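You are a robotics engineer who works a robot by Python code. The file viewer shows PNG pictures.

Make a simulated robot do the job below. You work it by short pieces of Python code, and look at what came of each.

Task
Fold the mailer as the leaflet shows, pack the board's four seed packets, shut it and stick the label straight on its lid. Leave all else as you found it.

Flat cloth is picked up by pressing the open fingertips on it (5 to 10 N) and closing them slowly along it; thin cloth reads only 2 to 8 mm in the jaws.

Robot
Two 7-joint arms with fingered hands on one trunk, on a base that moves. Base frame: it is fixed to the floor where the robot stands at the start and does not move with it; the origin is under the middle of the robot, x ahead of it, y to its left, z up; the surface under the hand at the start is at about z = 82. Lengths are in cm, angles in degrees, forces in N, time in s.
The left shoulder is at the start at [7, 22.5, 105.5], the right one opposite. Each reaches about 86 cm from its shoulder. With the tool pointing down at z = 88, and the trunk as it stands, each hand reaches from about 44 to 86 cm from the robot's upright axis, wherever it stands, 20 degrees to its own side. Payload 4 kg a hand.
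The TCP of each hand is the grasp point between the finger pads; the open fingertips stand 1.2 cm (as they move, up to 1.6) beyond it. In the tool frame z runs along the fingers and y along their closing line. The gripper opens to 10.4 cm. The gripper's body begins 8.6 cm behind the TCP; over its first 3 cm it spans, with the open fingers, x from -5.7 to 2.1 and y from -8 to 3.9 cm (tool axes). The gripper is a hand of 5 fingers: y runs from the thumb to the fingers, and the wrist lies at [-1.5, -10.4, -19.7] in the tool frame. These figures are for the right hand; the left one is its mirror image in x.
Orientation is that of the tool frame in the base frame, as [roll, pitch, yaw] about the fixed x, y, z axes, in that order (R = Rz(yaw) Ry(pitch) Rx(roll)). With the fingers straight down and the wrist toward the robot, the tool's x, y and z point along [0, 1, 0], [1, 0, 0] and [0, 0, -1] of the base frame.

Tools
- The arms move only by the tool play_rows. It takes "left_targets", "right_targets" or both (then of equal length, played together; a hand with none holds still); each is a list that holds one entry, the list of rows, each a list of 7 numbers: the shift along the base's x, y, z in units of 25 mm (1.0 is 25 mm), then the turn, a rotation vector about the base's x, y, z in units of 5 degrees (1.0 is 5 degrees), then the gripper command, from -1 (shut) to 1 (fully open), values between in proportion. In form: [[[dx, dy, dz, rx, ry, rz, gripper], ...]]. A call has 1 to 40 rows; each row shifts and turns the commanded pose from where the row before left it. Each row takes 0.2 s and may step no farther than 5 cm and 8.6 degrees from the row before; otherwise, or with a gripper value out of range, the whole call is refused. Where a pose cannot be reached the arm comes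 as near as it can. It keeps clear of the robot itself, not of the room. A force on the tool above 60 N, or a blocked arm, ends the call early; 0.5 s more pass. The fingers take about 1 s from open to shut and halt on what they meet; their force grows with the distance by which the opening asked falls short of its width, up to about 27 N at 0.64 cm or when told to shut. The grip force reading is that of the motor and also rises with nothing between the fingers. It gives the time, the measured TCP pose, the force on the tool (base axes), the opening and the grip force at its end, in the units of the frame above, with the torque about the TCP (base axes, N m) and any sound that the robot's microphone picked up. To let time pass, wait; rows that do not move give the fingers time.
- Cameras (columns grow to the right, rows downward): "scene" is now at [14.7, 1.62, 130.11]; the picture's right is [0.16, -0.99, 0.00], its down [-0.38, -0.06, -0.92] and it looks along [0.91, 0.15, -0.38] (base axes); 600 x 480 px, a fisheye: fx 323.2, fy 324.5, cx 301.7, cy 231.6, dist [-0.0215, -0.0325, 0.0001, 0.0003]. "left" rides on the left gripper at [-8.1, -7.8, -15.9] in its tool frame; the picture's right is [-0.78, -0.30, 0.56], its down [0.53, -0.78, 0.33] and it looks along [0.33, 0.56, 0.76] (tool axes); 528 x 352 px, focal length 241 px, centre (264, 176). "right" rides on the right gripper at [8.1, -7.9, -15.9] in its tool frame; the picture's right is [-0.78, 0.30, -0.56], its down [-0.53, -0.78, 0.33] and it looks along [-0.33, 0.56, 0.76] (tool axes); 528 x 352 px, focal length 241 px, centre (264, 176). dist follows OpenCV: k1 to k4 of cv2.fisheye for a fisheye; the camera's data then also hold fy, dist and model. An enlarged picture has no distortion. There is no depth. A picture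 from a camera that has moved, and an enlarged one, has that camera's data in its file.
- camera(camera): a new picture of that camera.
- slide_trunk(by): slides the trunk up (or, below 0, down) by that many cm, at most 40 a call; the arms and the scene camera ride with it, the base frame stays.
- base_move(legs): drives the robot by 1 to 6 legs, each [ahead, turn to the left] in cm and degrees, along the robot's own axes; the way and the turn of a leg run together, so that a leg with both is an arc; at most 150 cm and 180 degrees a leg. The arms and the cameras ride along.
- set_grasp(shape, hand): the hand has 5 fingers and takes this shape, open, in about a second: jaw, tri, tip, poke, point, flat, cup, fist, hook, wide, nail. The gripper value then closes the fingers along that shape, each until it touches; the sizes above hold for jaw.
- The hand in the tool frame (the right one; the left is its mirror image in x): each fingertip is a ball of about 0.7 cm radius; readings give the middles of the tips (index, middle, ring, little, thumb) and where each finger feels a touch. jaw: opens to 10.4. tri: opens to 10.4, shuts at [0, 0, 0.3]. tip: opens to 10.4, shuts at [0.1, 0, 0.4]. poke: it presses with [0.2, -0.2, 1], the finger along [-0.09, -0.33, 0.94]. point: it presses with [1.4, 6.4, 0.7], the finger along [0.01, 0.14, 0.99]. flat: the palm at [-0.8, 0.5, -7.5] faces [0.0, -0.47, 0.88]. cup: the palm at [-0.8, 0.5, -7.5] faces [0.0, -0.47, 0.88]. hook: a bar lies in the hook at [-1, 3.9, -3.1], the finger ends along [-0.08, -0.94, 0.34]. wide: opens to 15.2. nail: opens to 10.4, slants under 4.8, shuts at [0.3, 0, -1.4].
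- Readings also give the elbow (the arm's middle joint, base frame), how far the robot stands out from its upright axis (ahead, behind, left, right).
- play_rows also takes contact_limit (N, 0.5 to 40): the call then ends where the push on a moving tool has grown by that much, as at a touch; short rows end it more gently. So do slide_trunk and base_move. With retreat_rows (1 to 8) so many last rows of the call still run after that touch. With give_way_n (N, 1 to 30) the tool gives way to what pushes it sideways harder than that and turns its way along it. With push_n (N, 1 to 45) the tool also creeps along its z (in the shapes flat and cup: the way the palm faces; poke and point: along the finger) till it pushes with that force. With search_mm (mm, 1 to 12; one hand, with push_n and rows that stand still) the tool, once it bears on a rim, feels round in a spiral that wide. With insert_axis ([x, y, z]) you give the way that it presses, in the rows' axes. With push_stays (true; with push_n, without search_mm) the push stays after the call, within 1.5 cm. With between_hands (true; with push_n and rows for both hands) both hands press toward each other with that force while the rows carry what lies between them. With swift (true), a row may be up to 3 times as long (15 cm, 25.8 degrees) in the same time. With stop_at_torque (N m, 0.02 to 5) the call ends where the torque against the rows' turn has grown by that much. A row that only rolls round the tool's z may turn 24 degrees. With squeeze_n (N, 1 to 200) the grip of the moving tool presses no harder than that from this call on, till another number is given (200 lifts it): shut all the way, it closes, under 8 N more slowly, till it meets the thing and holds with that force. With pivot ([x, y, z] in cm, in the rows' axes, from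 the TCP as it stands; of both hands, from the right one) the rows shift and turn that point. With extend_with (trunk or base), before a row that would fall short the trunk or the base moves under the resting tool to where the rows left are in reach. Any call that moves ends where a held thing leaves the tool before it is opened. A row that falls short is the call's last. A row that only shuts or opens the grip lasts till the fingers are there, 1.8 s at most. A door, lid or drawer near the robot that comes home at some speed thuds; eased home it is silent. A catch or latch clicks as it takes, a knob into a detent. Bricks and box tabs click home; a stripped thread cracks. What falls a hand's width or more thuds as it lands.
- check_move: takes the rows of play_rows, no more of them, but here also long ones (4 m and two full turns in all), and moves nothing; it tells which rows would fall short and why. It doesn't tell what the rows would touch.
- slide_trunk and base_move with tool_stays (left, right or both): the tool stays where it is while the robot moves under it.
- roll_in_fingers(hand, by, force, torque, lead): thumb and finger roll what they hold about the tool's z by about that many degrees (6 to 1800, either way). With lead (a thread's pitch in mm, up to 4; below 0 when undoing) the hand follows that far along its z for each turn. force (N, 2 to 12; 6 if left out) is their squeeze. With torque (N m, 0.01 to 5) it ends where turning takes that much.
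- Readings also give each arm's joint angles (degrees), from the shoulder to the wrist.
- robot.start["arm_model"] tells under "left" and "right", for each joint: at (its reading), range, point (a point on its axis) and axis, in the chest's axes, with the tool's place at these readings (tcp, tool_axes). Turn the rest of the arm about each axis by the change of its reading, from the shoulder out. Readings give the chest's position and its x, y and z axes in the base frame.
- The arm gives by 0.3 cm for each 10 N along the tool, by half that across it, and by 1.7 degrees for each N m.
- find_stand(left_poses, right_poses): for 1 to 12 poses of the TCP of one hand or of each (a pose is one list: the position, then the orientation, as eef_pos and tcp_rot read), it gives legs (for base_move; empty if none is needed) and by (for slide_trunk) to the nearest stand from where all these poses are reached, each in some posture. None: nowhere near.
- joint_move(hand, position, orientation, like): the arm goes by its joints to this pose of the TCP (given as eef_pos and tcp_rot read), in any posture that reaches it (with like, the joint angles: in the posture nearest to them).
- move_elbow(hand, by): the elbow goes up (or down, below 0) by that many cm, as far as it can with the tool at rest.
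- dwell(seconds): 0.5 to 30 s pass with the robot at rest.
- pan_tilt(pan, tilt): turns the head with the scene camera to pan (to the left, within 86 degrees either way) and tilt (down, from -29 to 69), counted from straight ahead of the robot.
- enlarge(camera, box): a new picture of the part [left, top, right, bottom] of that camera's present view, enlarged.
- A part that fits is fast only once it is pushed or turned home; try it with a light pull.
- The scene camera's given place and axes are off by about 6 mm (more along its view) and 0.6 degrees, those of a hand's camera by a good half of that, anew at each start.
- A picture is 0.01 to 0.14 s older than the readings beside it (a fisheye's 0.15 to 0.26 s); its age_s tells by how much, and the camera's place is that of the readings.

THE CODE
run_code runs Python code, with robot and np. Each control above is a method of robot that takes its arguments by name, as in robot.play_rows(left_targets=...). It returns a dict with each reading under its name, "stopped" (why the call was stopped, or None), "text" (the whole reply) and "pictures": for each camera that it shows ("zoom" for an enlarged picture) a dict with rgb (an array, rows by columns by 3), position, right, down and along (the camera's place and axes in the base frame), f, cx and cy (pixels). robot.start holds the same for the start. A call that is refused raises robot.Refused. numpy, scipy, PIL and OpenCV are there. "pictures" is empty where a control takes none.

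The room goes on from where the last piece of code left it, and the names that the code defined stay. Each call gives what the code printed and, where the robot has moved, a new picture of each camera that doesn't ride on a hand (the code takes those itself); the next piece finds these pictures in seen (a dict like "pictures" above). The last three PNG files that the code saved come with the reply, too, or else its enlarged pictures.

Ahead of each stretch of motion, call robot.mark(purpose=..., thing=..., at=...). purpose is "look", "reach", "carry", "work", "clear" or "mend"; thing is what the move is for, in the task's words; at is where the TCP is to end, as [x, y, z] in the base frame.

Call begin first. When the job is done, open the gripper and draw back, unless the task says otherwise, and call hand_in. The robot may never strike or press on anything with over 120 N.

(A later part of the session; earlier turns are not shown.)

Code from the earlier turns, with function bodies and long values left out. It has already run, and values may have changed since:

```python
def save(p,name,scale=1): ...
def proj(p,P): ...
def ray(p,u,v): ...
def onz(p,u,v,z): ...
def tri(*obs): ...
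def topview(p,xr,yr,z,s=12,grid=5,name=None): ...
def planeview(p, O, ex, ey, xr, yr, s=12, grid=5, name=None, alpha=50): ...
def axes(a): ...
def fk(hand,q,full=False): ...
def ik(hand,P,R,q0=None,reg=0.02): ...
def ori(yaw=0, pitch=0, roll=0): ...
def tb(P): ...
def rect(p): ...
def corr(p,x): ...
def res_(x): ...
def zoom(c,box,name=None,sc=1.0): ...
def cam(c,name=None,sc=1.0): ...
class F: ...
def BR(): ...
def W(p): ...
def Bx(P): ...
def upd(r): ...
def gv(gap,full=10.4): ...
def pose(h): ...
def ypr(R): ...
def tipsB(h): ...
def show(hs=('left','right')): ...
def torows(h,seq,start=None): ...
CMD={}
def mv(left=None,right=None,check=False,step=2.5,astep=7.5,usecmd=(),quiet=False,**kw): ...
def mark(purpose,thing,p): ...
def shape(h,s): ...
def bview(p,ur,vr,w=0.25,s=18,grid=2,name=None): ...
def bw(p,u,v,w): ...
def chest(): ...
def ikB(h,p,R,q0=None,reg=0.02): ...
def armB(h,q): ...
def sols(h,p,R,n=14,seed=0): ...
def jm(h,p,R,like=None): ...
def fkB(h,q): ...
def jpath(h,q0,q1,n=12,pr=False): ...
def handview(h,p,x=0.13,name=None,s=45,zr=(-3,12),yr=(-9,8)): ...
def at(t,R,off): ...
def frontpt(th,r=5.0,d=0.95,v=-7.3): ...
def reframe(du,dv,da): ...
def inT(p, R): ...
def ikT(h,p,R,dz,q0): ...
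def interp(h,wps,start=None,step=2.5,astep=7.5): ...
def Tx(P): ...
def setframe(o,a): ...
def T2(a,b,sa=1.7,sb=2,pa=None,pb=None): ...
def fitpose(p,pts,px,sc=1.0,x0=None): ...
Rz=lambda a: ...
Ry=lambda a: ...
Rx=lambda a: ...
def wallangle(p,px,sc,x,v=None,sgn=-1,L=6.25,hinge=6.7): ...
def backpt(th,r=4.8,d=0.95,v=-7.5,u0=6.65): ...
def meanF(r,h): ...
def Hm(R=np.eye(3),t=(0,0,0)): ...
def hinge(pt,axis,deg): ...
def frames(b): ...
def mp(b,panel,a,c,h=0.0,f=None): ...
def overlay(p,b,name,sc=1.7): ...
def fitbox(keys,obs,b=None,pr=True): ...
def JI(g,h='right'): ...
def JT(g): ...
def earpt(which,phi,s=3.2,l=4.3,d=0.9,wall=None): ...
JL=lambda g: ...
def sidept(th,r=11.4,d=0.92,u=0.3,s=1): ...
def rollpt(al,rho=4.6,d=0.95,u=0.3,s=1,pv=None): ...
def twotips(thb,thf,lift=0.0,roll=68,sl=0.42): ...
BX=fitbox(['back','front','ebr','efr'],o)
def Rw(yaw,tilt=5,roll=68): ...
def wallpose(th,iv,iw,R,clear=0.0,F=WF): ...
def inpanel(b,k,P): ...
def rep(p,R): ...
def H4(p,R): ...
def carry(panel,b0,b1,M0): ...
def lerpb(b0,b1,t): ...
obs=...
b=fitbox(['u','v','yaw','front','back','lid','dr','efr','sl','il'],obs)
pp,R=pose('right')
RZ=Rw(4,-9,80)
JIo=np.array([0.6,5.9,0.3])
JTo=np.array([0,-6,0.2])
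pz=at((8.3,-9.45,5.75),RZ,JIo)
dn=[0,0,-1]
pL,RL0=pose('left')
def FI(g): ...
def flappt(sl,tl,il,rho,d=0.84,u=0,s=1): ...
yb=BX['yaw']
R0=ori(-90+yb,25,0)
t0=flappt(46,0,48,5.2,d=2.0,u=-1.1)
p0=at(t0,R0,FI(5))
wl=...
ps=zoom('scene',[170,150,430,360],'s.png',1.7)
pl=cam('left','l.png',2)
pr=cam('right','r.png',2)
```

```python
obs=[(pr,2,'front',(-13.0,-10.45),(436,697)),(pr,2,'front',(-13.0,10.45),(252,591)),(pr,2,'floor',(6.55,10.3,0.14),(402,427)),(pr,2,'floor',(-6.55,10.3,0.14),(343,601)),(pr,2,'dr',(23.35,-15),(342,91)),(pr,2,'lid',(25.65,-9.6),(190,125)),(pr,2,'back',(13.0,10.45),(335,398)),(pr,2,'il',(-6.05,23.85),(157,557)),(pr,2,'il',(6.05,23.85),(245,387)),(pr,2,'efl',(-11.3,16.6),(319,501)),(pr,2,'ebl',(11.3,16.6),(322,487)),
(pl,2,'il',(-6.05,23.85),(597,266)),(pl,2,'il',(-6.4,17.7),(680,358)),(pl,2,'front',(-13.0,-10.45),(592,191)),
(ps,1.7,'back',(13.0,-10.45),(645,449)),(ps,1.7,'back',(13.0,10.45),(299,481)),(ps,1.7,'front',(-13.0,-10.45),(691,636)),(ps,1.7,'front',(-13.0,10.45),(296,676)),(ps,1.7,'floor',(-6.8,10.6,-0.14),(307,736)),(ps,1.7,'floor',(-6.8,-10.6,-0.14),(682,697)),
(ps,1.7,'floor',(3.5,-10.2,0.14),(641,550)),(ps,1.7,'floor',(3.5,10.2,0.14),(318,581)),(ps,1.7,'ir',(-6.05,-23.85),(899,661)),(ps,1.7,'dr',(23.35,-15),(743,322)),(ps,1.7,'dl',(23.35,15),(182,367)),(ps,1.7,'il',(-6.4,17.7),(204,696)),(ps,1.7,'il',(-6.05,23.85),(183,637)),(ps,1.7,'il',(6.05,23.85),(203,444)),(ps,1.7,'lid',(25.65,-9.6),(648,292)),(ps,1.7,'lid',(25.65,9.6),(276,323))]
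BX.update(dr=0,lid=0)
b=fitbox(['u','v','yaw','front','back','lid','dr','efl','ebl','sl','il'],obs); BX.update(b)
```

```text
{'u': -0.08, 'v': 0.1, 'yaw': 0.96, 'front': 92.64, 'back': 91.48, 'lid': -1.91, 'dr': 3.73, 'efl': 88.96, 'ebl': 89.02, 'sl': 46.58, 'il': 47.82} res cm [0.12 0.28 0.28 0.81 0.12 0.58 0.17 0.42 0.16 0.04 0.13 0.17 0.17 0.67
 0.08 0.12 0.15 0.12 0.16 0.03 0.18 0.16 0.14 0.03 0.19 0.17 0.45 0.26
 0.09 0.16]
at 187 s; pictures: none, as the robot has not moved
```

```python
yb=BX['yaw']
def rollwp(sl,tl,il,rho,pitch,gap,n,s=1,u=-1.1):
    R=ori(-90*s+yb,pitch,0); return (at(flappt(sl,tl,il,rho,0.84,u,s),R,FI(gap)),R,gv(gap),n)
wl=[rollwp(*a) for a in [(46.6,0,48,5.15,25,5,2),(62,0,54,4.95,24,5,2),(77,0,62,4.75,22,5,2),(90,0,70,4.6,20,5.2,2),(91,0,81,4.5,19,5.3,1),(91,0,91,4.4,18,5.3,1),(91,1,101,4.3,15,5.1,2),(91,2,111,4.2,12,4.8,2)]]
for w in wl: print(np.round(w[0],2), np.round(w[0]+w[1]@[0,-(w[2]+1)*2.6-0.7,0.25],2))
mark('work','left side wall of the mailer',wl[-1][0])
r=mv(left=wl+[(None,None,None,2)])
ps=zoom('scene',[170,150,430,360],'s.png',1.7); pl=cam('left','l.png',2); pr=cam('right','r.png',2)
show(['right'])
```

```text
[-1.49 19.09  9.32] [-1.54 21.88  7.74]
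[-1.44 15.77 10.07] [-1.48 18.59  8.54]
[-1.38 12.49  9.74] [-1.43 15.37  8.31]
[-1.34 10.06  8.6 ] [-1.39 13.08  7.24]
[-1.34  9.7   7.74] [-1.39 12.78  6.41]
[-1.34  9.62  7.02] [-1.39 12.73  5.75]
[-1.33  9.6   6.39] [-1.39 12.67  5.3 ]
[-1.34  9.66  5.8 ] [-1.39 12.64  4.91]
t 190.9 stopped: None
  > left_mean force: [-1.15, 3.58, 29.11]
  > left_touch: [[-1.08, 3.53, 1.2], [0.79, 2.8, 1.12], -, -, -]
  > right_mean force: [0.96, -0.57, 2.91]
  > right_touch: [-, -, -, [-4.86, 6.44, -1.97], -]
  > left joints allow a turn about the tool's z of: [150.0, -130.0]
 left: p [-1.32  9.47  7.66] ypr [-89.3  14.4   0.7] F [-1.3  3.1 30.2] gap 4.85 gf 0.0 idx [-1.81  6.19  7.91] thumb [-1.36 12.52  6.6 ] q [ 30  40 -34 101  88 -70 -52]
t 190.9 stopped: None
  > left_mean force: [-1.15, 3.58, 29.11]
  > left_touch: [[-1.08, 3.53, 1.2], [0.79, 2.8, 1.12], -, -, -]
  > right_mean force: [0.96, -0.57, 2.91]
  > right_touch: [-, -, -, [-4.86, 6.44, -1.97], -]
  > left joints allow a turn about the tool's z of: [150.0, -130.0]
 right: p [  2.33 -10.18   5.15] ypr [-35.3 -39.8  76.6] F [1.3 0.2 1.8] gap 9.65 gf 0.1 idx [ 8.1  -9.43  4.92] thumb [ -3.6  -10.4    6.06] q [ 21  34 -37  82 117 -38   6]
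at 192 s; pictures: scene, s.png, l.png, r.png
```

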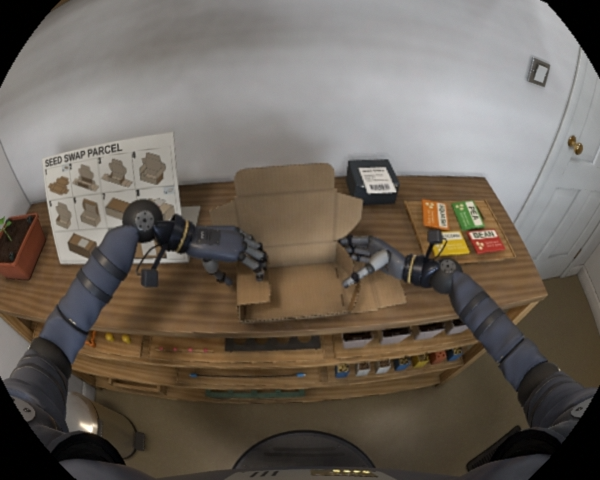

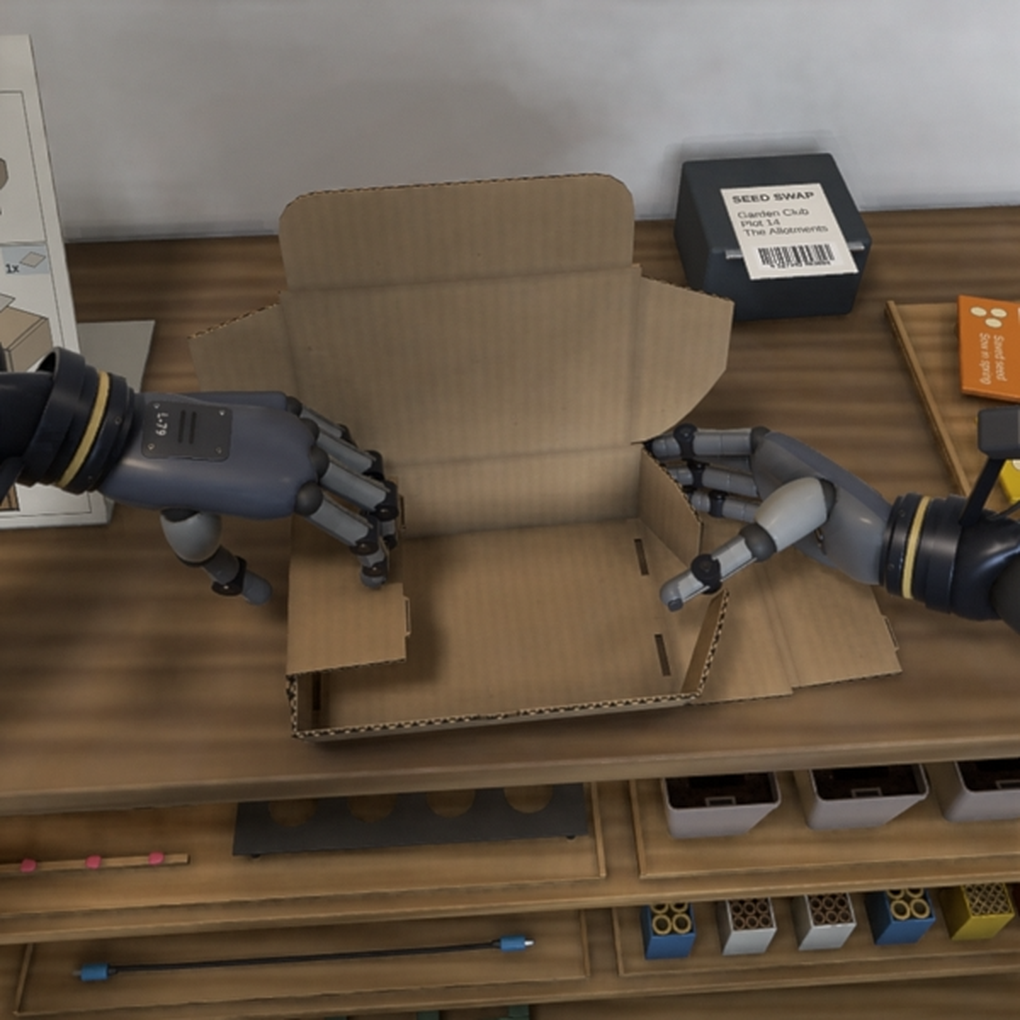

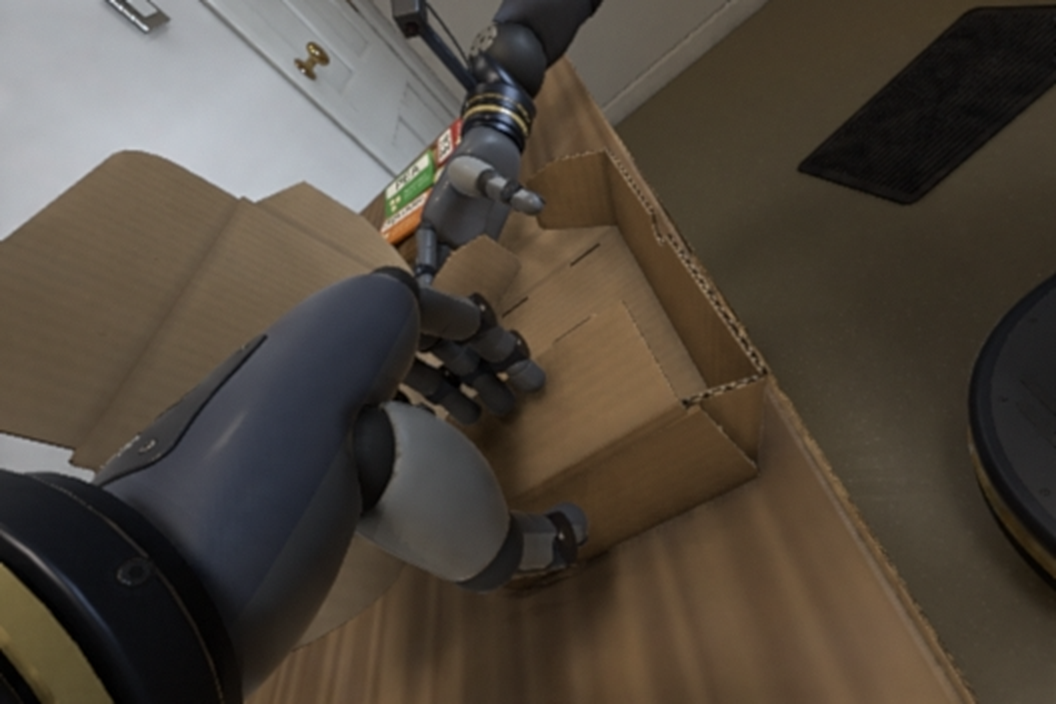

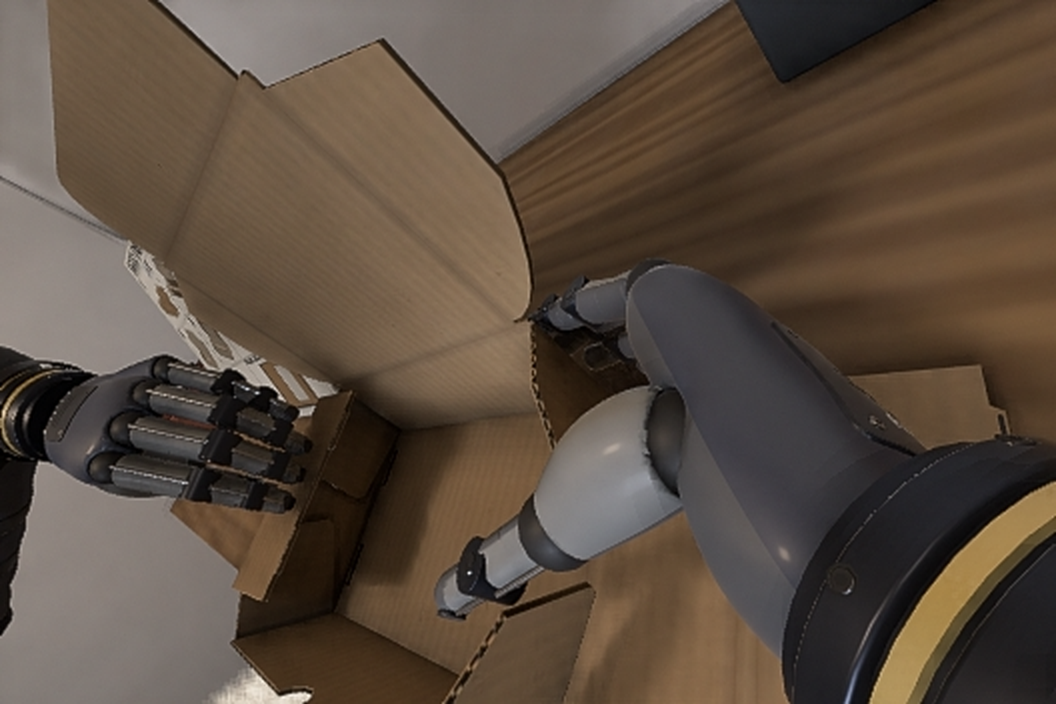

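```python
obs=[(pr,2,'front',(-13.0,10.45),(233,642)),(pr,2,'floor',(6.55,10.3,0.14),(400,429)),(pr,2,'floor',(-6.55,10.3,0.14),(334,611)),(pr,2,'dr',(23.35,-15),(381,40)),(pr,2,'lid',(25.65,-9.6),(246,72)),(pr,2,'il',(-6.05,23.85),(262,601)),(pr,2,'il',(6.05,23.85),(355,392)),(pr,2,'efr',(-11.3,-16.6),(588,584)),(pr,2,'efr',(-12.6,-14.2),(505,616)),
(pl,2,'il',(-6.05,23.85),(623,301)),(pl,2,'il',(-6.4,17.7),(683,401)),(pl,2,'front',(-13.0,-10.45),(606,152)),(pl,2,'front',(-13.0,10.45),(767,374)),(pl,2,'sl',(-6.7,17.05),(700,405)),(pl,2,'floor',(-6.7,10.9,-0.14),(756,474)),(pl,2,'floor',(-3.5,-10.2,0.14),(585,255)),
(ps,1.7,'back',(13.0,-10.45),(643,445)),(ps,1.7,'front',(-13.0,-10.45),(700,695)),(ps,1.7,'front',(-13.0,10.45),(295,736)),
(ps,1.7,'floor',(3.5,-10.2,0.14),(642,557)),(ps,1.7,'floor',(-3.5,-10.2,0.14),(662,654)),(ps,1.7,'ir',(-6.05,-23.85),(901,673)),(ps,1.7,'dr',(23.35,-15),(733,301)),(ps,1.7,'dl',(23.35,15),(189,337)),(ps,1.7,'il',(-6.4,17.7),(288,675)),(ps,1.7,'il',(-6.05,23.85),(406,658)),(ps,1.7,'lid',(25.65,-9.6),(639,266)),(ps,1.7,'lid',(25.65,9.6),(281,293)),(ps,1.7,'efr',(-11.3,-16.6),(727,594))]
BX.update(dr=0,lid=0,sl=90,il=90,front=72)
b=fitbox(['u','v','yaw','front','back','efr','sl','tl','il'],obs); BX.update(b)
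z3=zoom('left',[300,140,400,240],'z3.png',2)
print(np.round(tipsB('left'),2)); print([np.round(inpanel(BX,'il',t),2) for t in tipsB('left')[:3]])
```

```text
{'u': -0.64, 'v': 0.17, 'yaw': 0.35, 'front': 68.92, 'back': 81.98, 'efr': 62.73, 'sl': 92.52, 'tl': -12.59, 'il': 99.07} res cm [0.24 0.37 0.3  0.24 0.53 0.14 0.06 2.71 3.49 0.07 0.14 0.54 0.13 0.03
 0.54 0.08 0.12 0.3  0.41 0.14 0.1  0.14 0.16 0.09 0.06 0.12 0.23 0.15
 0.36]
[[-1.81  6.19  7.91]
 [-0.24  6.51  8.18]
 [ 1.53  6.48  8.43]
 [ 2.89  6.69  9.65]
 [-1.36 12.52  6.6 ]]
[array([-1.13, 22.33, -0.8 ]), array([ 0.44, 22.02, -1.08]), array([ 2.21, 22.07, -1.33])]
at 192 s; pictures: z3.png
```

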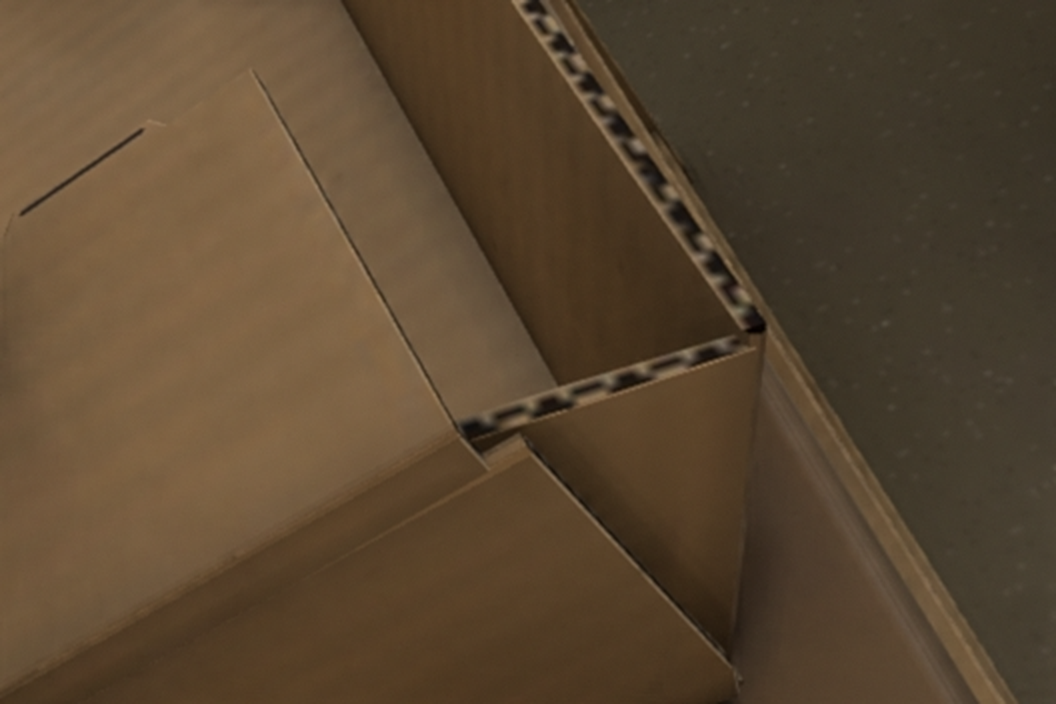

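```python
BX.update(sl=92,tl=20,il=62)
def IL(g): return np.array([-0.6,g/2+0.7,0.35])
def IRr(g): return np.array([0.6,g/2+0.7,0.35])
ix=np.array([-1.8,6.2,8.2])
def piv(yaw,pitch,g,n,ix_=None): 
    R=ori(yaw,pitch,0); return (at(ix if ix_ is None else ix_,R,IL(g)),R,gv(g),n)
wl=[(None,None,None,4),piv(-89.3,13,5.2,2),piv(-65,14,7.8,3),piv(-40,15,9.4,4),piv(-16,15,9.2,3),(None,None,None,1)]
for w in wl[1:5]: print(np.round(w[0]+w[1]@[0,-(w[2]+1)*2.6-0.7,0.25],2))
RZ=Rw(6,-10.5,78); pz=at((BX['u']+7.5,-9.6,6.0),RZ,JIo); print(pz,pz+RZ@JTo)
pr0=pose('right')[0]
wr=[(pr0+[0,0,1.5],RZ,1.0,2),(pz,RZ,1.0,2)]
mv(left=wl,right=wr,check=True,usecmd=('left',))
print(CMD['left'][0],pose('left')[0])
```

```text
[-1.28 12.66  6.81]
[-5.04 14.57  6.07]
[-9.43 13.38  5.5 ]
[-11.5    9.61   5.55]
[  1.03961061 -10.63228272   6.5594576 ] [ -4.85558572 -11.05518571   7.61198472]
17 rows: every row is in reach
left fingertips at the last pose, as now bent (base frame): [[54.8, 32.5, 89.6], [55.6, 34.0, 89.6], [56.6, 35.4, 90.0], [57.2, 36.7, 91.2], [49.9, 36.2, 88.0]]
right fingertips at the last pose, as now bent (base frame): [[60.5, 13.8, 87.9], [60.3, 13.6, 86.2], [60.0, 12.9, 84.7], [59.3, 10.7, 83.6], [49.0, 15.6, 89.6]]
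[-1.33589761  9.66003733  5.79506699] [-1.32088143  9.47223276  7.66      ]
at 192 s; pictures: scene
```

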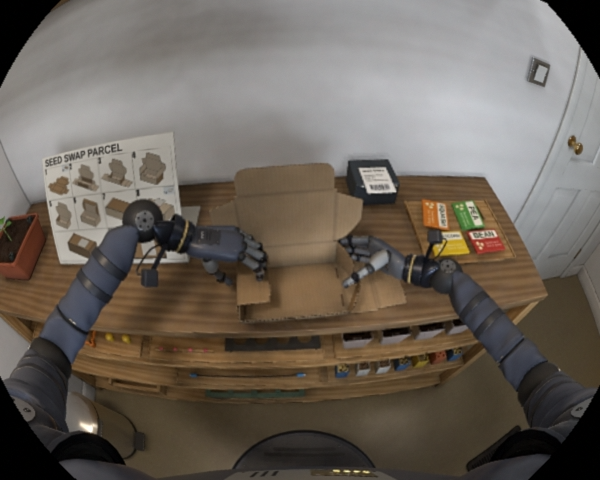

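```python
pz=at((BX['u']+7.75,-9.6,6.0),RZ,JIo)
wr=[(pr0+[0,0,1.5],RZ,1.0,2),(pz,RZ,1.0,2)]
mark('mend','front wall of the mailer',wl[-2][0])
r=mv(left=wl+[(None,None,None,1)],right=wr,usecmd=('left',))
ps=zoom('scene',[170,150,430,360],'s.png',1.7); pl=cam('left','l.png',2); pr=cam('right','r.png',2)
```

```text
t 196.0 stopped: None
  > left_mean force: [-0.68, 0.25, 1.68]
  > left_touch: [-, [0.68, 5.42, 1.18], -, -, -]
  > right_mean force: [0.54, -0.72, -0.24]
  > right_touch: [[1.16, 4.04, -3.43], -, -, -, -]
  > left joints allow a turn about the tool's z of: [300.0, -50.0]
  > right joints allow a turn about the tool's z of: [140.0, -80.0]
 left: p [-6.54  8.3   7.27] ypr [-16.2  15.2   0.1] F [-0.9  1.4  2.7] gap 9.23 gf 0.0 idx [-1.55  6.25  8.44] thumb [-11.47   9.75   5.64] q [ -1  20 -32 136  -7 -78  29]
 right: p [  1.22 -10.78   6.29] ypr [-36.5 -43.6  73.9] F [ 0.2 -1.3  0. ] gap 10.06 gf 0.1 idx [ 7.14 -9.87  5.72] thumb [ -4.65 -11.23   7.45] q [ 23  37 -39  85 115 -40  12]
at 196 s; pictures: scene, s.png, l.png, r.png
```

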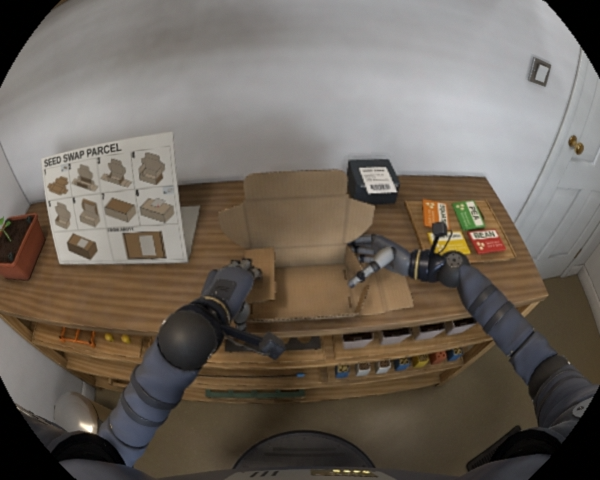

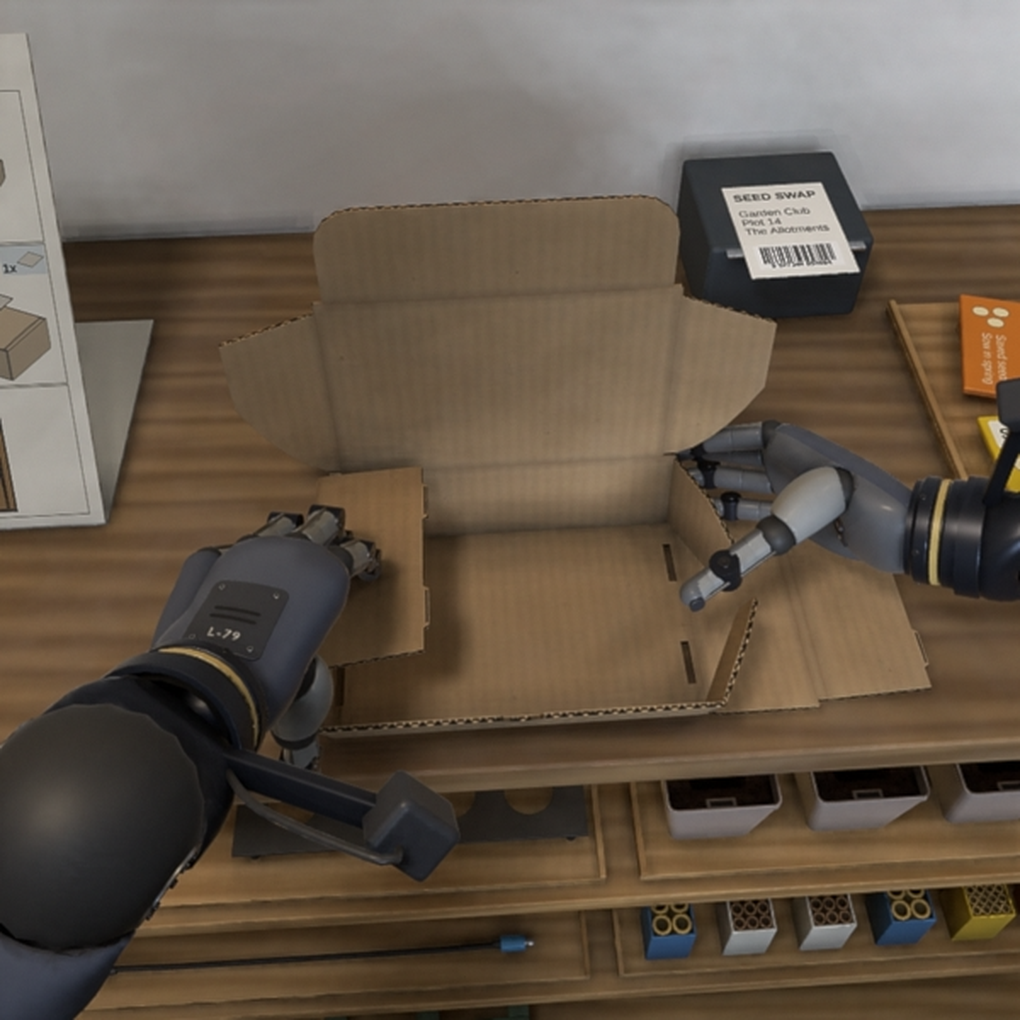

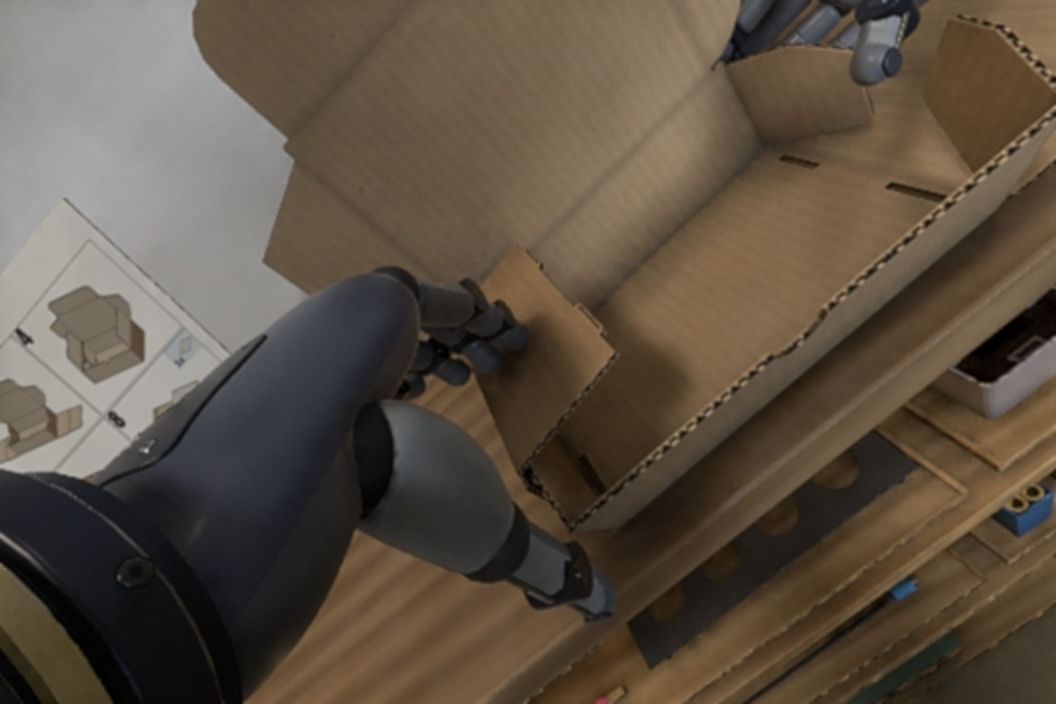

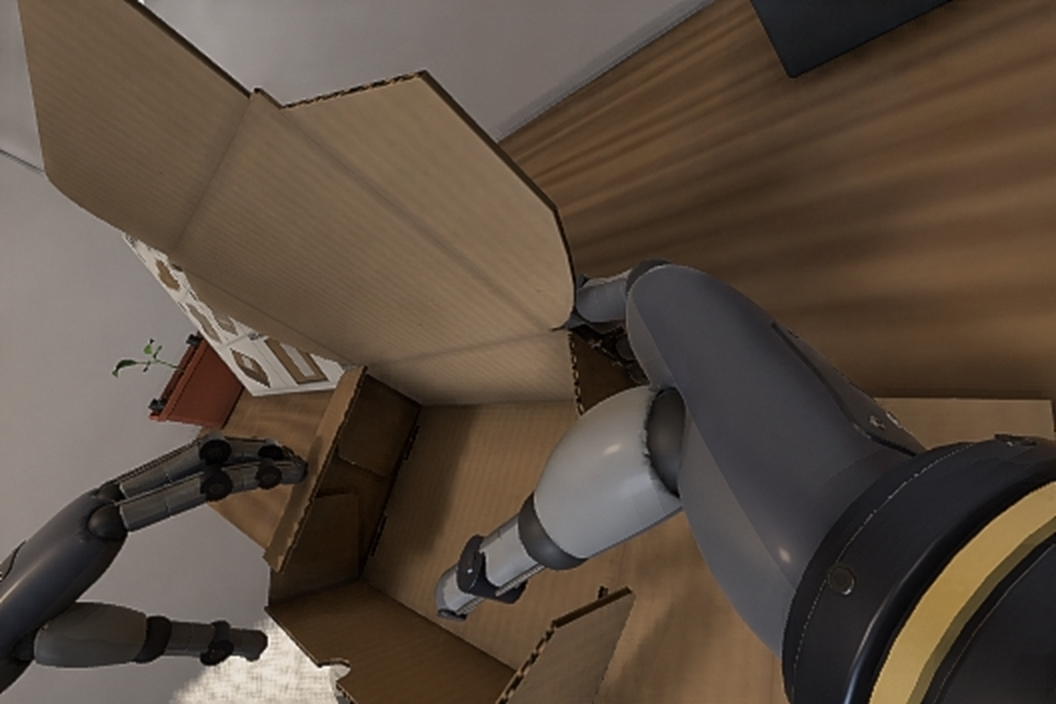

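```python
obs=[(pr,2,'front',(-13.0,10.45),(267,607)),(pr,2,'floor',(6.55,10.3,0.14),(421,404)),(pr,2,'floor',(-6.55,10.3,0.14),(360,579)),(pr,2,'dr',(23.35,-15),(424,71)),(pr,2,'lid',(25.65,-9.6),(257,90)),(pr,2,'il',(-6.05,23.85),(279,570)),(pr,2,'il',(6.05,23.85),(365,366)),
(pl,2,'il',(-6.05,23.85),(618,356)),(pl,2,'il',(6.05,23.85),(528,249)),(pl,2,'il',(-6.4,17.7),(522,470)),(pl,2,'front',(-13.0,10.45),(572,528)),(pl,2,'floor',(3.5,-10.2,0.14),(799,161)),(pl,2,'floor',(6.55,-10.3,0.14),(762,146)),(pl,2,'efr',(-11.3,-16.6),(953,16)),(pl,2,'dl',(23.35,15),(263,261)),(pl,2,'back',(13.0,-10.45),(725,64)),
(ps,1.7,'front',(-13.0,-10.45),(723,705)),(ps,1.7,'back',(13.0,-10.45),(677,458)),
(ps,1.7,'floor',(3.5,-10.2,0.14),(670,562)),(ps,1.7,'floor',(-3.5,-10.2,0.14),(688,662)),(ps,1.7,'ir',(-6.05,-23.85),(930,687)),(ps,1.7,'dr',(23.35,-15),(776,322)),(ps,1.7,'dl',(23.35,15),(220,346)),(ps,1.7,'il',(-6.05,23.85),(424,651)),(ps,1.7,'il',(6.05,23.85),(422,467)),(ps,1.7,'lid',(25.65,-9.6),(681,285)),(ps,1.7,'lid',(25.65,9.6),(315,303)),(ps,1.7,'efr',(-11.3,-16.6),(756,600))]
b=fitbox(['u','v','yaw','front','back','dr','efr','sl','il'],obs); BX.update(b)
print(np.round(tipsB('left'),2)); print([np.round(inpanel(BX,'il',t),2) for t in tipsB('left')[:4]], inpanel(BX,'front',tipsB('left')[4]))
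```

```text
{'u': -0.82, 'v': -1.39, 'yaw': -1.99, 'front': 68.2, 'back': 85.55, 'dr': 5.33, 'efr': 63.25, 'sl': 87.62, 'il': 63.77} res cm [0.27 0.43 0.26 0.17 0.57 0.29 0.3  0.06 0.7  0.32 0.27 0.09 0.38 0.09
 0.16 0.32 0.14 0.27 0.07 0.08 0.18 0.13 0.17 0.11 0.11 0.18 0.1  0.04]
[[ -1.55   6.25   8.44]
 [ -1.26   7.85   8.33]
 [ -0.74   9.5    8.65]
 [ -1.1   11.05   9.98]
 [-11.47   9.75   5.64]]
[array([-0.99, 21.13, -0.93]), array([-0.76, 19.53, -1.07]), array([-0.3 , 17.92, -1.64]), array([-0.71, 16.61, -3.18])] [-13.42067888  10.76327953  -1.98035347]
at 196 s; pictures: none, as the robot has not moved
```

```python
def ML(g): return np.array([1.1,g/2+0.7,0.4])
pc,Rc=CMD['left']; mid=pc+Rc@ML(9.2); print(mid)
def pivm(yaw,pitch,g,n):
    R=ori(yaw,pitch,0); return (at(mid,R,ML(g)),R,gv(g),n)
wl=[pivm(-10,17,8.5,2),pivm(-11,20,7.1,3),pivm(-12,22.5,6.0,3),(None,None,None,3)]
for w in wl[:3]: print(np.round(w[0]+w[1]@[0,-(w[2]+1)*2.6-0.7,0.25],2))
mark('mend','front wall of the mailer',wl[-2][0])
r=mv(left=wl,usecmd=('left',),squeeze_n=2.5)
ps=zoom('scene',[170,150,430,360],'s.png',1.7); pl=cam('left','l.png',2); pr=cam('right','r.png',2)
print(np.round(tipsB('left'),2))
```

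```text
[-1.31897685  7.83057787  8.15170371]
[-10.88   8.4    5.4 ]
[-9.42  8.28  5.39]
[-8.29  8.19  5.46]
t 198.7 stopped: None
  > left_mean force: [0.08, 0.49, 0.32]
  > left_touch: [[-0.7, 4.33, 0.97], -, -, -, [0.13, -4.09, 0.32]]
  > right_mean force: [0.17, -0.7, -0.17]
  > left joints allow a turn about the tool's z of: [310.0, -40.0]
 left: p [-5.04  7.51  7.21] ypr [-12.3  22.5  -0.3] F [-0.   0.4  0.3] gap 7.87 gf 2.4 idx [-1.03  6.    8.57] thumb [-9.3   8.35  5.08] q [ -4  19 -33 134 -18 -69  34]
[[-1.03  6.    8.57]
 [-0.38  7.64  8.64]
 [-0.75  9.36  8.77]
 [-1.02 10.86  9.8 ]
 [-9.3   8.35  5.08]]
at 200 s; pictures: scene, s.png, l.png, r.png
```

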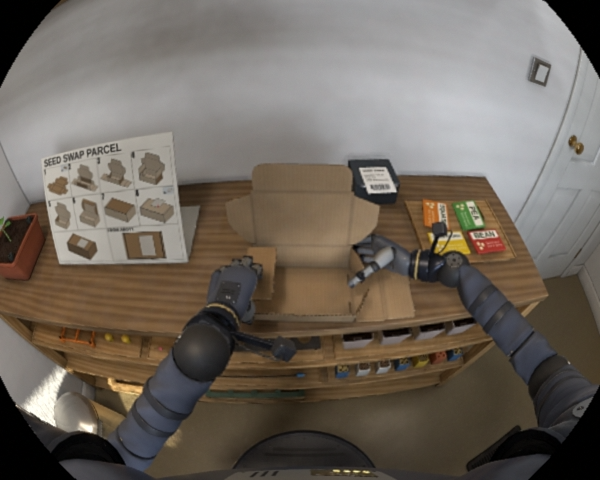

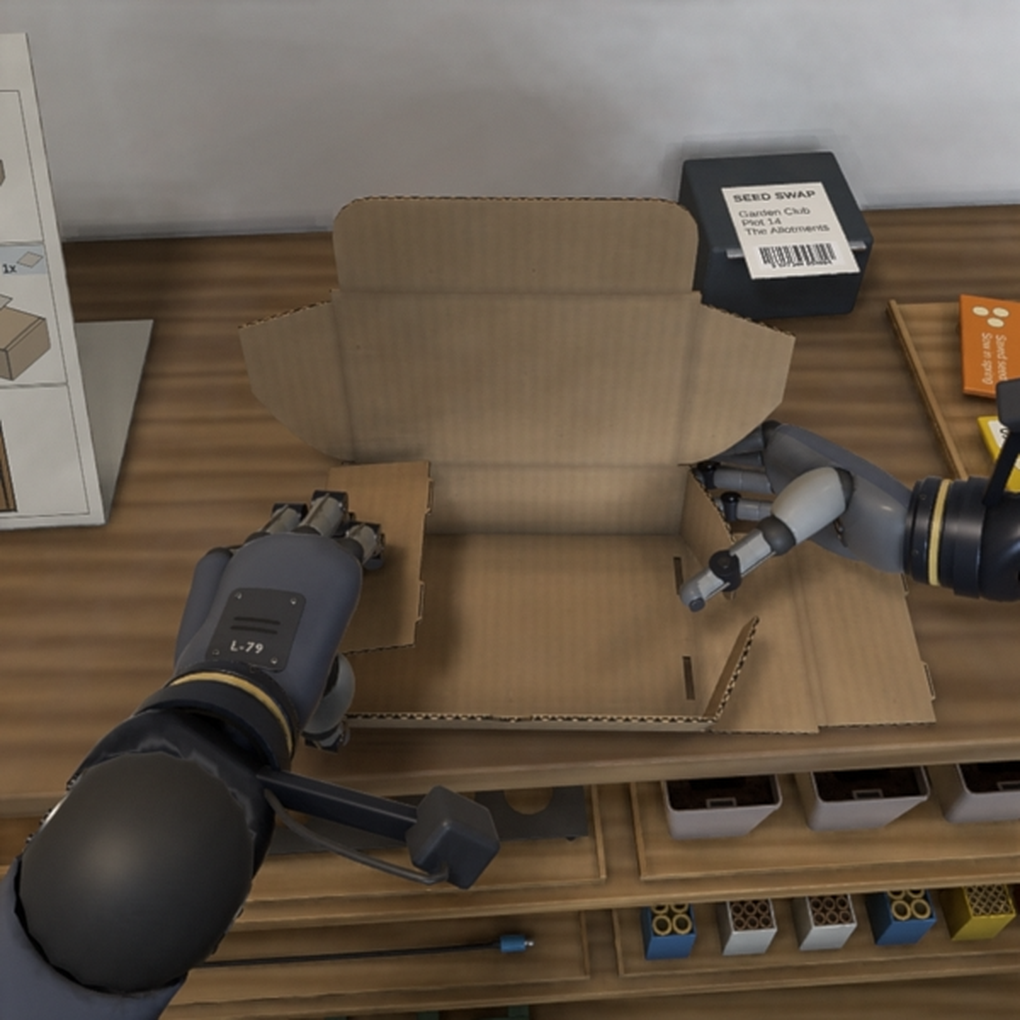

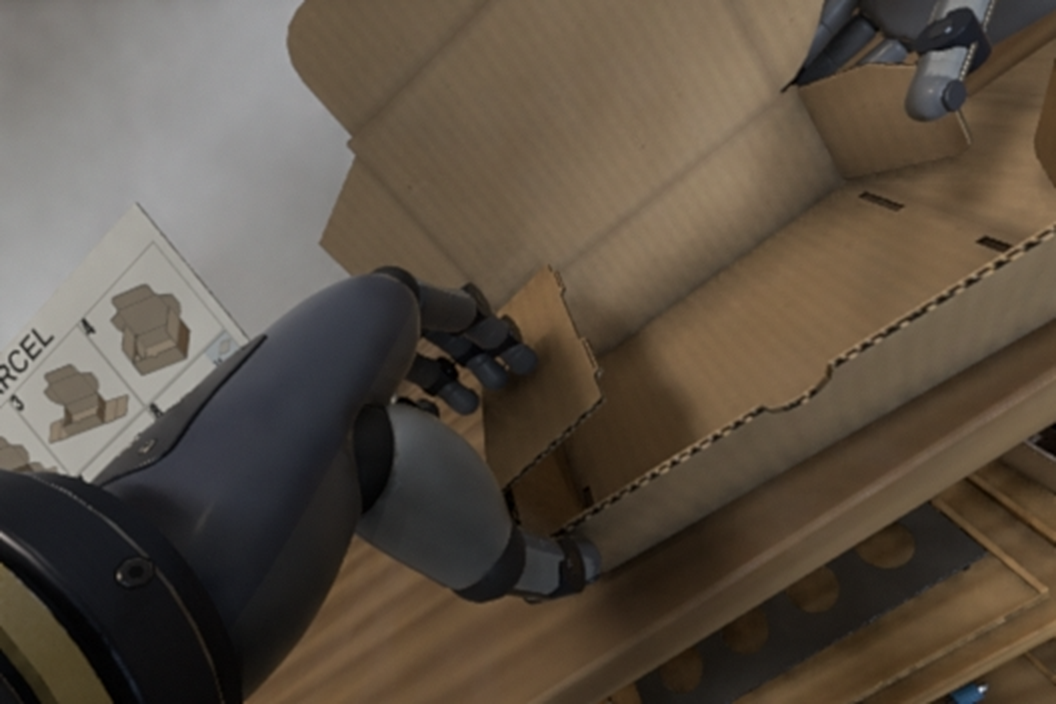

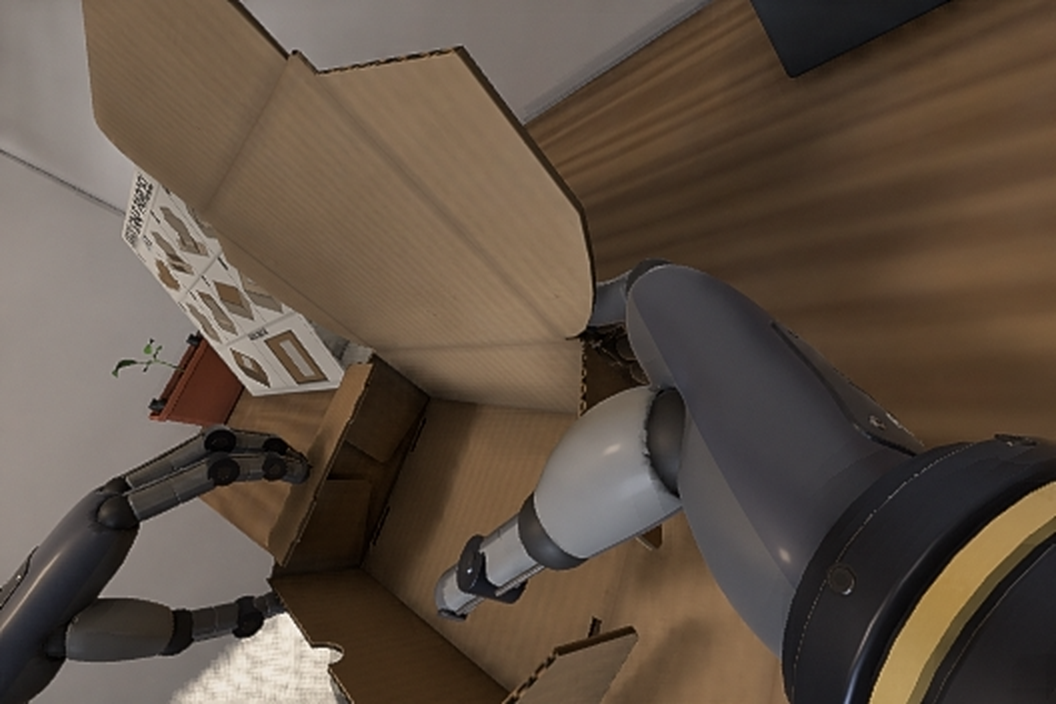

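```python
pc,Rc=pose('left')
wl=[(pc+[-0.3,0.5,1.2],None,gv(9),2),(pc+[-1.5,0.3,4.5],None,gv(7),2),((-11.0,1.0,10.5),ori(-7,20,0),gv(4),4)]
wr=[(pose('right')[0]+[1.2,-0.2,0.2],None,1.0,2),((2.6,-11.0,7.3),Rw(0,-8,72),1.0,3)]
mark('mend','front wall of the mailer',wl[-1][0])
r=mv(left=wl,right=wr,squeeze_n=200,quiet=True)
shape('right','wide'); show(['left','right'])
ps=zoom('scene',[170,150,430,360],'s.png',1.7); pl=cam('left','l.png',2); pr=cam('right','r.png',2)
```

```text
t 203.9 stopped: None
 left: p [-10.69   0.88  10.39] ypr [-6.9 20.   0.1] F [ 0.1 -0.6  0. ] gap 4.13 gf 0.0 idx [-8.13 -0.07 10.97] thumb [-13.29   1.16   9.16] q [  4   9 -54 136 -36 -92  42]
 right: p [  2.64 -10.97   7.35] ypr [-23.8 -25.2  70.6] F [-0.4 -0.5 -0.7] gap 15.06 gf 0.1 idx [ 10.88 -12.13   7.18] thumb [ -5.5  -12.39   8.88] q [ 25  41 -43  92 105 -31  22]
at 204 s; pictures: scene, s.png, l.png, r.png
```

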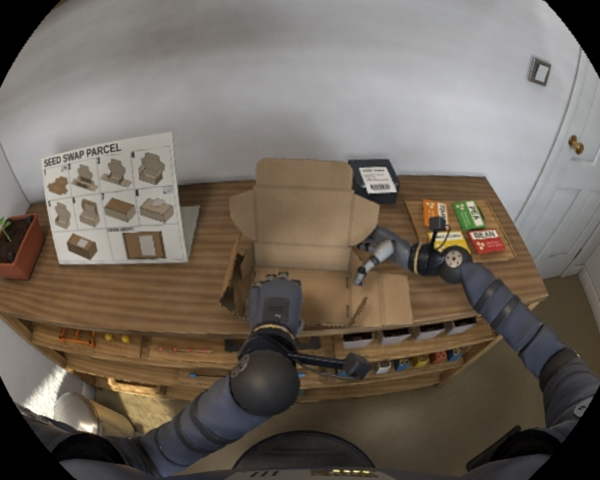

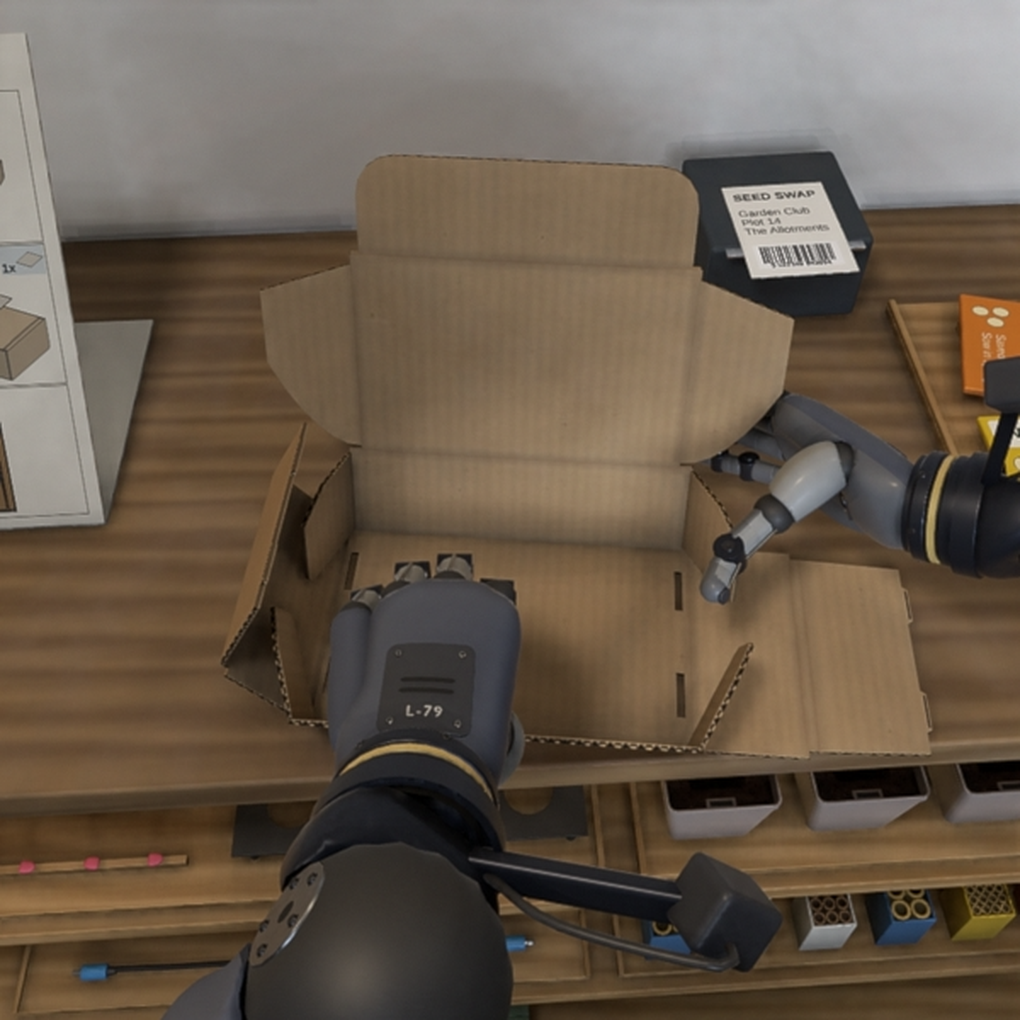

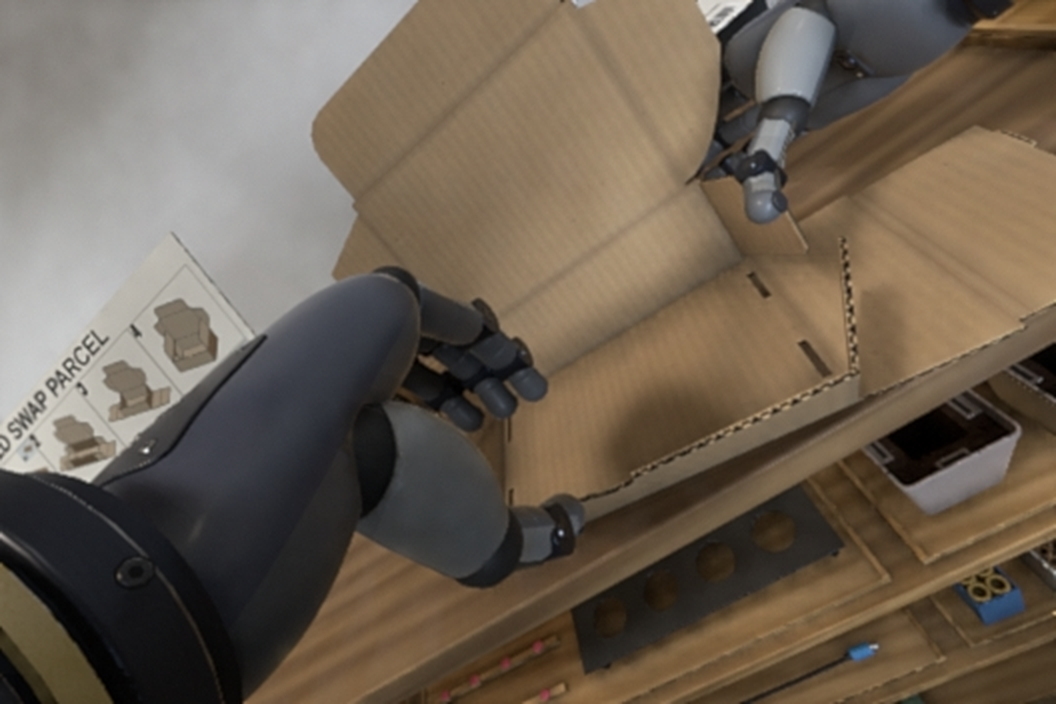

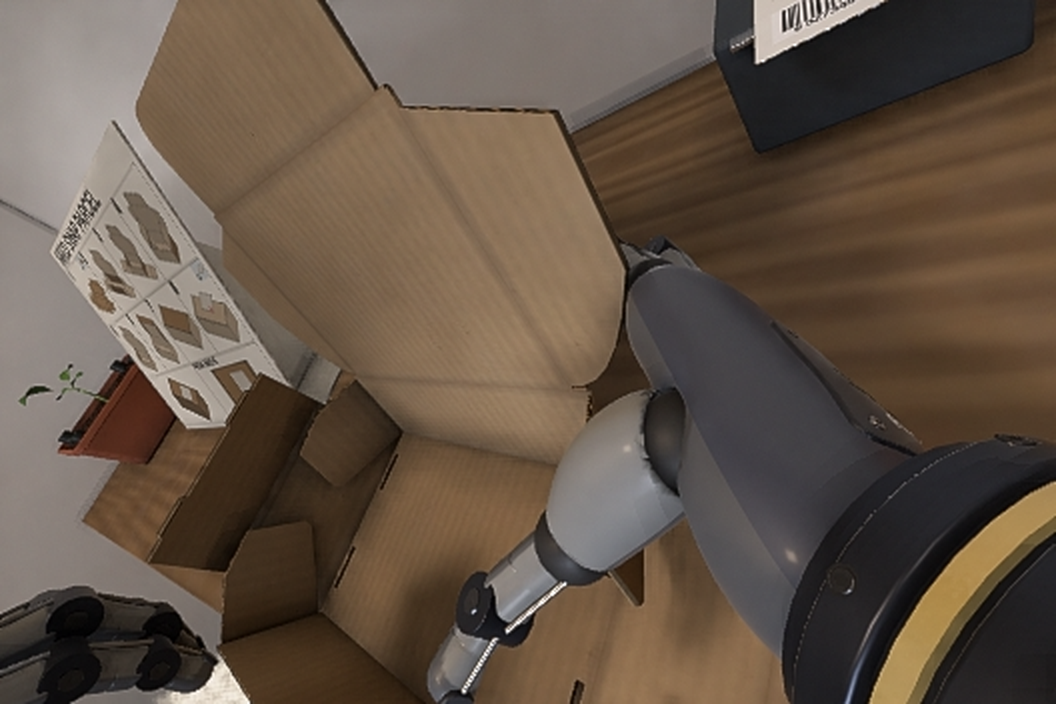

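```python
obs=[(pr,2,'front',(-13.0,10.45),(221,644)),(pr,2,'floor',(6.55,10.3,0.14),(401,430)),(pr,2,'floor',(-6.55,10.3,0.14),(320,612)),(pr,2,'dr',(23.35,-15),(557,111)),(pr,2,'lid',(25.65,-9.6),(386,85)),(pr,2,'il',(-6.05,23.85),(150,562)),(pr,2,'il',(6.05,23.85),(259,375)),(pr,2,'efl',(-11.3,16.6),(248,530)),(pr,2,'ebl',(11.3,16.6),(302,455)),
(pl,2,'front',(-13.0,-10.45),(856,373)),(pl,2,'floor',(3.5,-10.2,0.14),(760,285)),(pl,2,'floor',(-3.5,-10.2,0.14),(815,358)),(pl,2,'floor',(6.55,-10.3,0.14),(746,256)),(pl,2,'efr',(-11.3,-16.6),(843,240)),(pl,2,'back',(13.0,-10.45),(699,180)),
(ps,1.7,'front',(-13.0,-10.45),(701,749)),(ps,1.7,'front',(-13.0,10.45),(290,721)),(ps,1.7,'back',(13.0,-10.45),(693,470)),(ps,1.7,'back',(13.0,10.45),(349,449)),
(ps,1.7,'floor',(3.5,-10.2,0.14),(678,591)),(ps,1.7,'floor',(-3.5,-10.2,0.14),(681,695)),(ps,1.7,'floor',(3.5,10.2,0.14),(352,571)),(ps,1.7,'ir',(-6.05,-23.85),(930,754)),(ps,1.7,'ir',(6.05,-23.85),(899,570)),(ps,1.7,'dr',(23.35,-15),(794,319)),(ps,1.7,'dl',(23.35,15),(260,290)),(ps,1.7,'il',(-6.05,23.85),(259,606)),(ps,1.7,'il',(6.05,23.85),(305,424)),(ps,1.7,'il',(-6.4,17.7),(222,663)),(ps,1.7,'lid',(25.65,-9.6),(702,267)),(ps,1.7,'lid',(25.65,9.6),(351,251)),(ps,1.7,'efr',(-11.3,-16.6),(750,645))]
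BX.update(sl=55,tl=10,il=60,dr=0)
b=fitbox(['u','v','yaw','front','back','efr','efl','ebl','sl','tl','il'],obs); BX.update(b)
```

```text
{'u': -1.47, 'v': -1.2, 'yaw': -10.14, 'front': 65.29, 'back': 73.47, 'efr': 62.76, 'efl': 75.84, 'ebl': 80.39, 'sl': 49.48, 'tl': 49.75, 'il': 17.87} res cm [0.57 0.44 0.15 0.19 0.35 0.11 0.4  0.08 0.05 0.21 0.19 0.14 0.48 0.16
 0.29 0.01 0.15 0.16 0.17 0.12 0.06 0.15 0.18 0.12 0.1  0.02 0.13 0.11
 0.07 0.44 0.36 0.18]
at 204 s; pictures: none, as the robot has not moved
```

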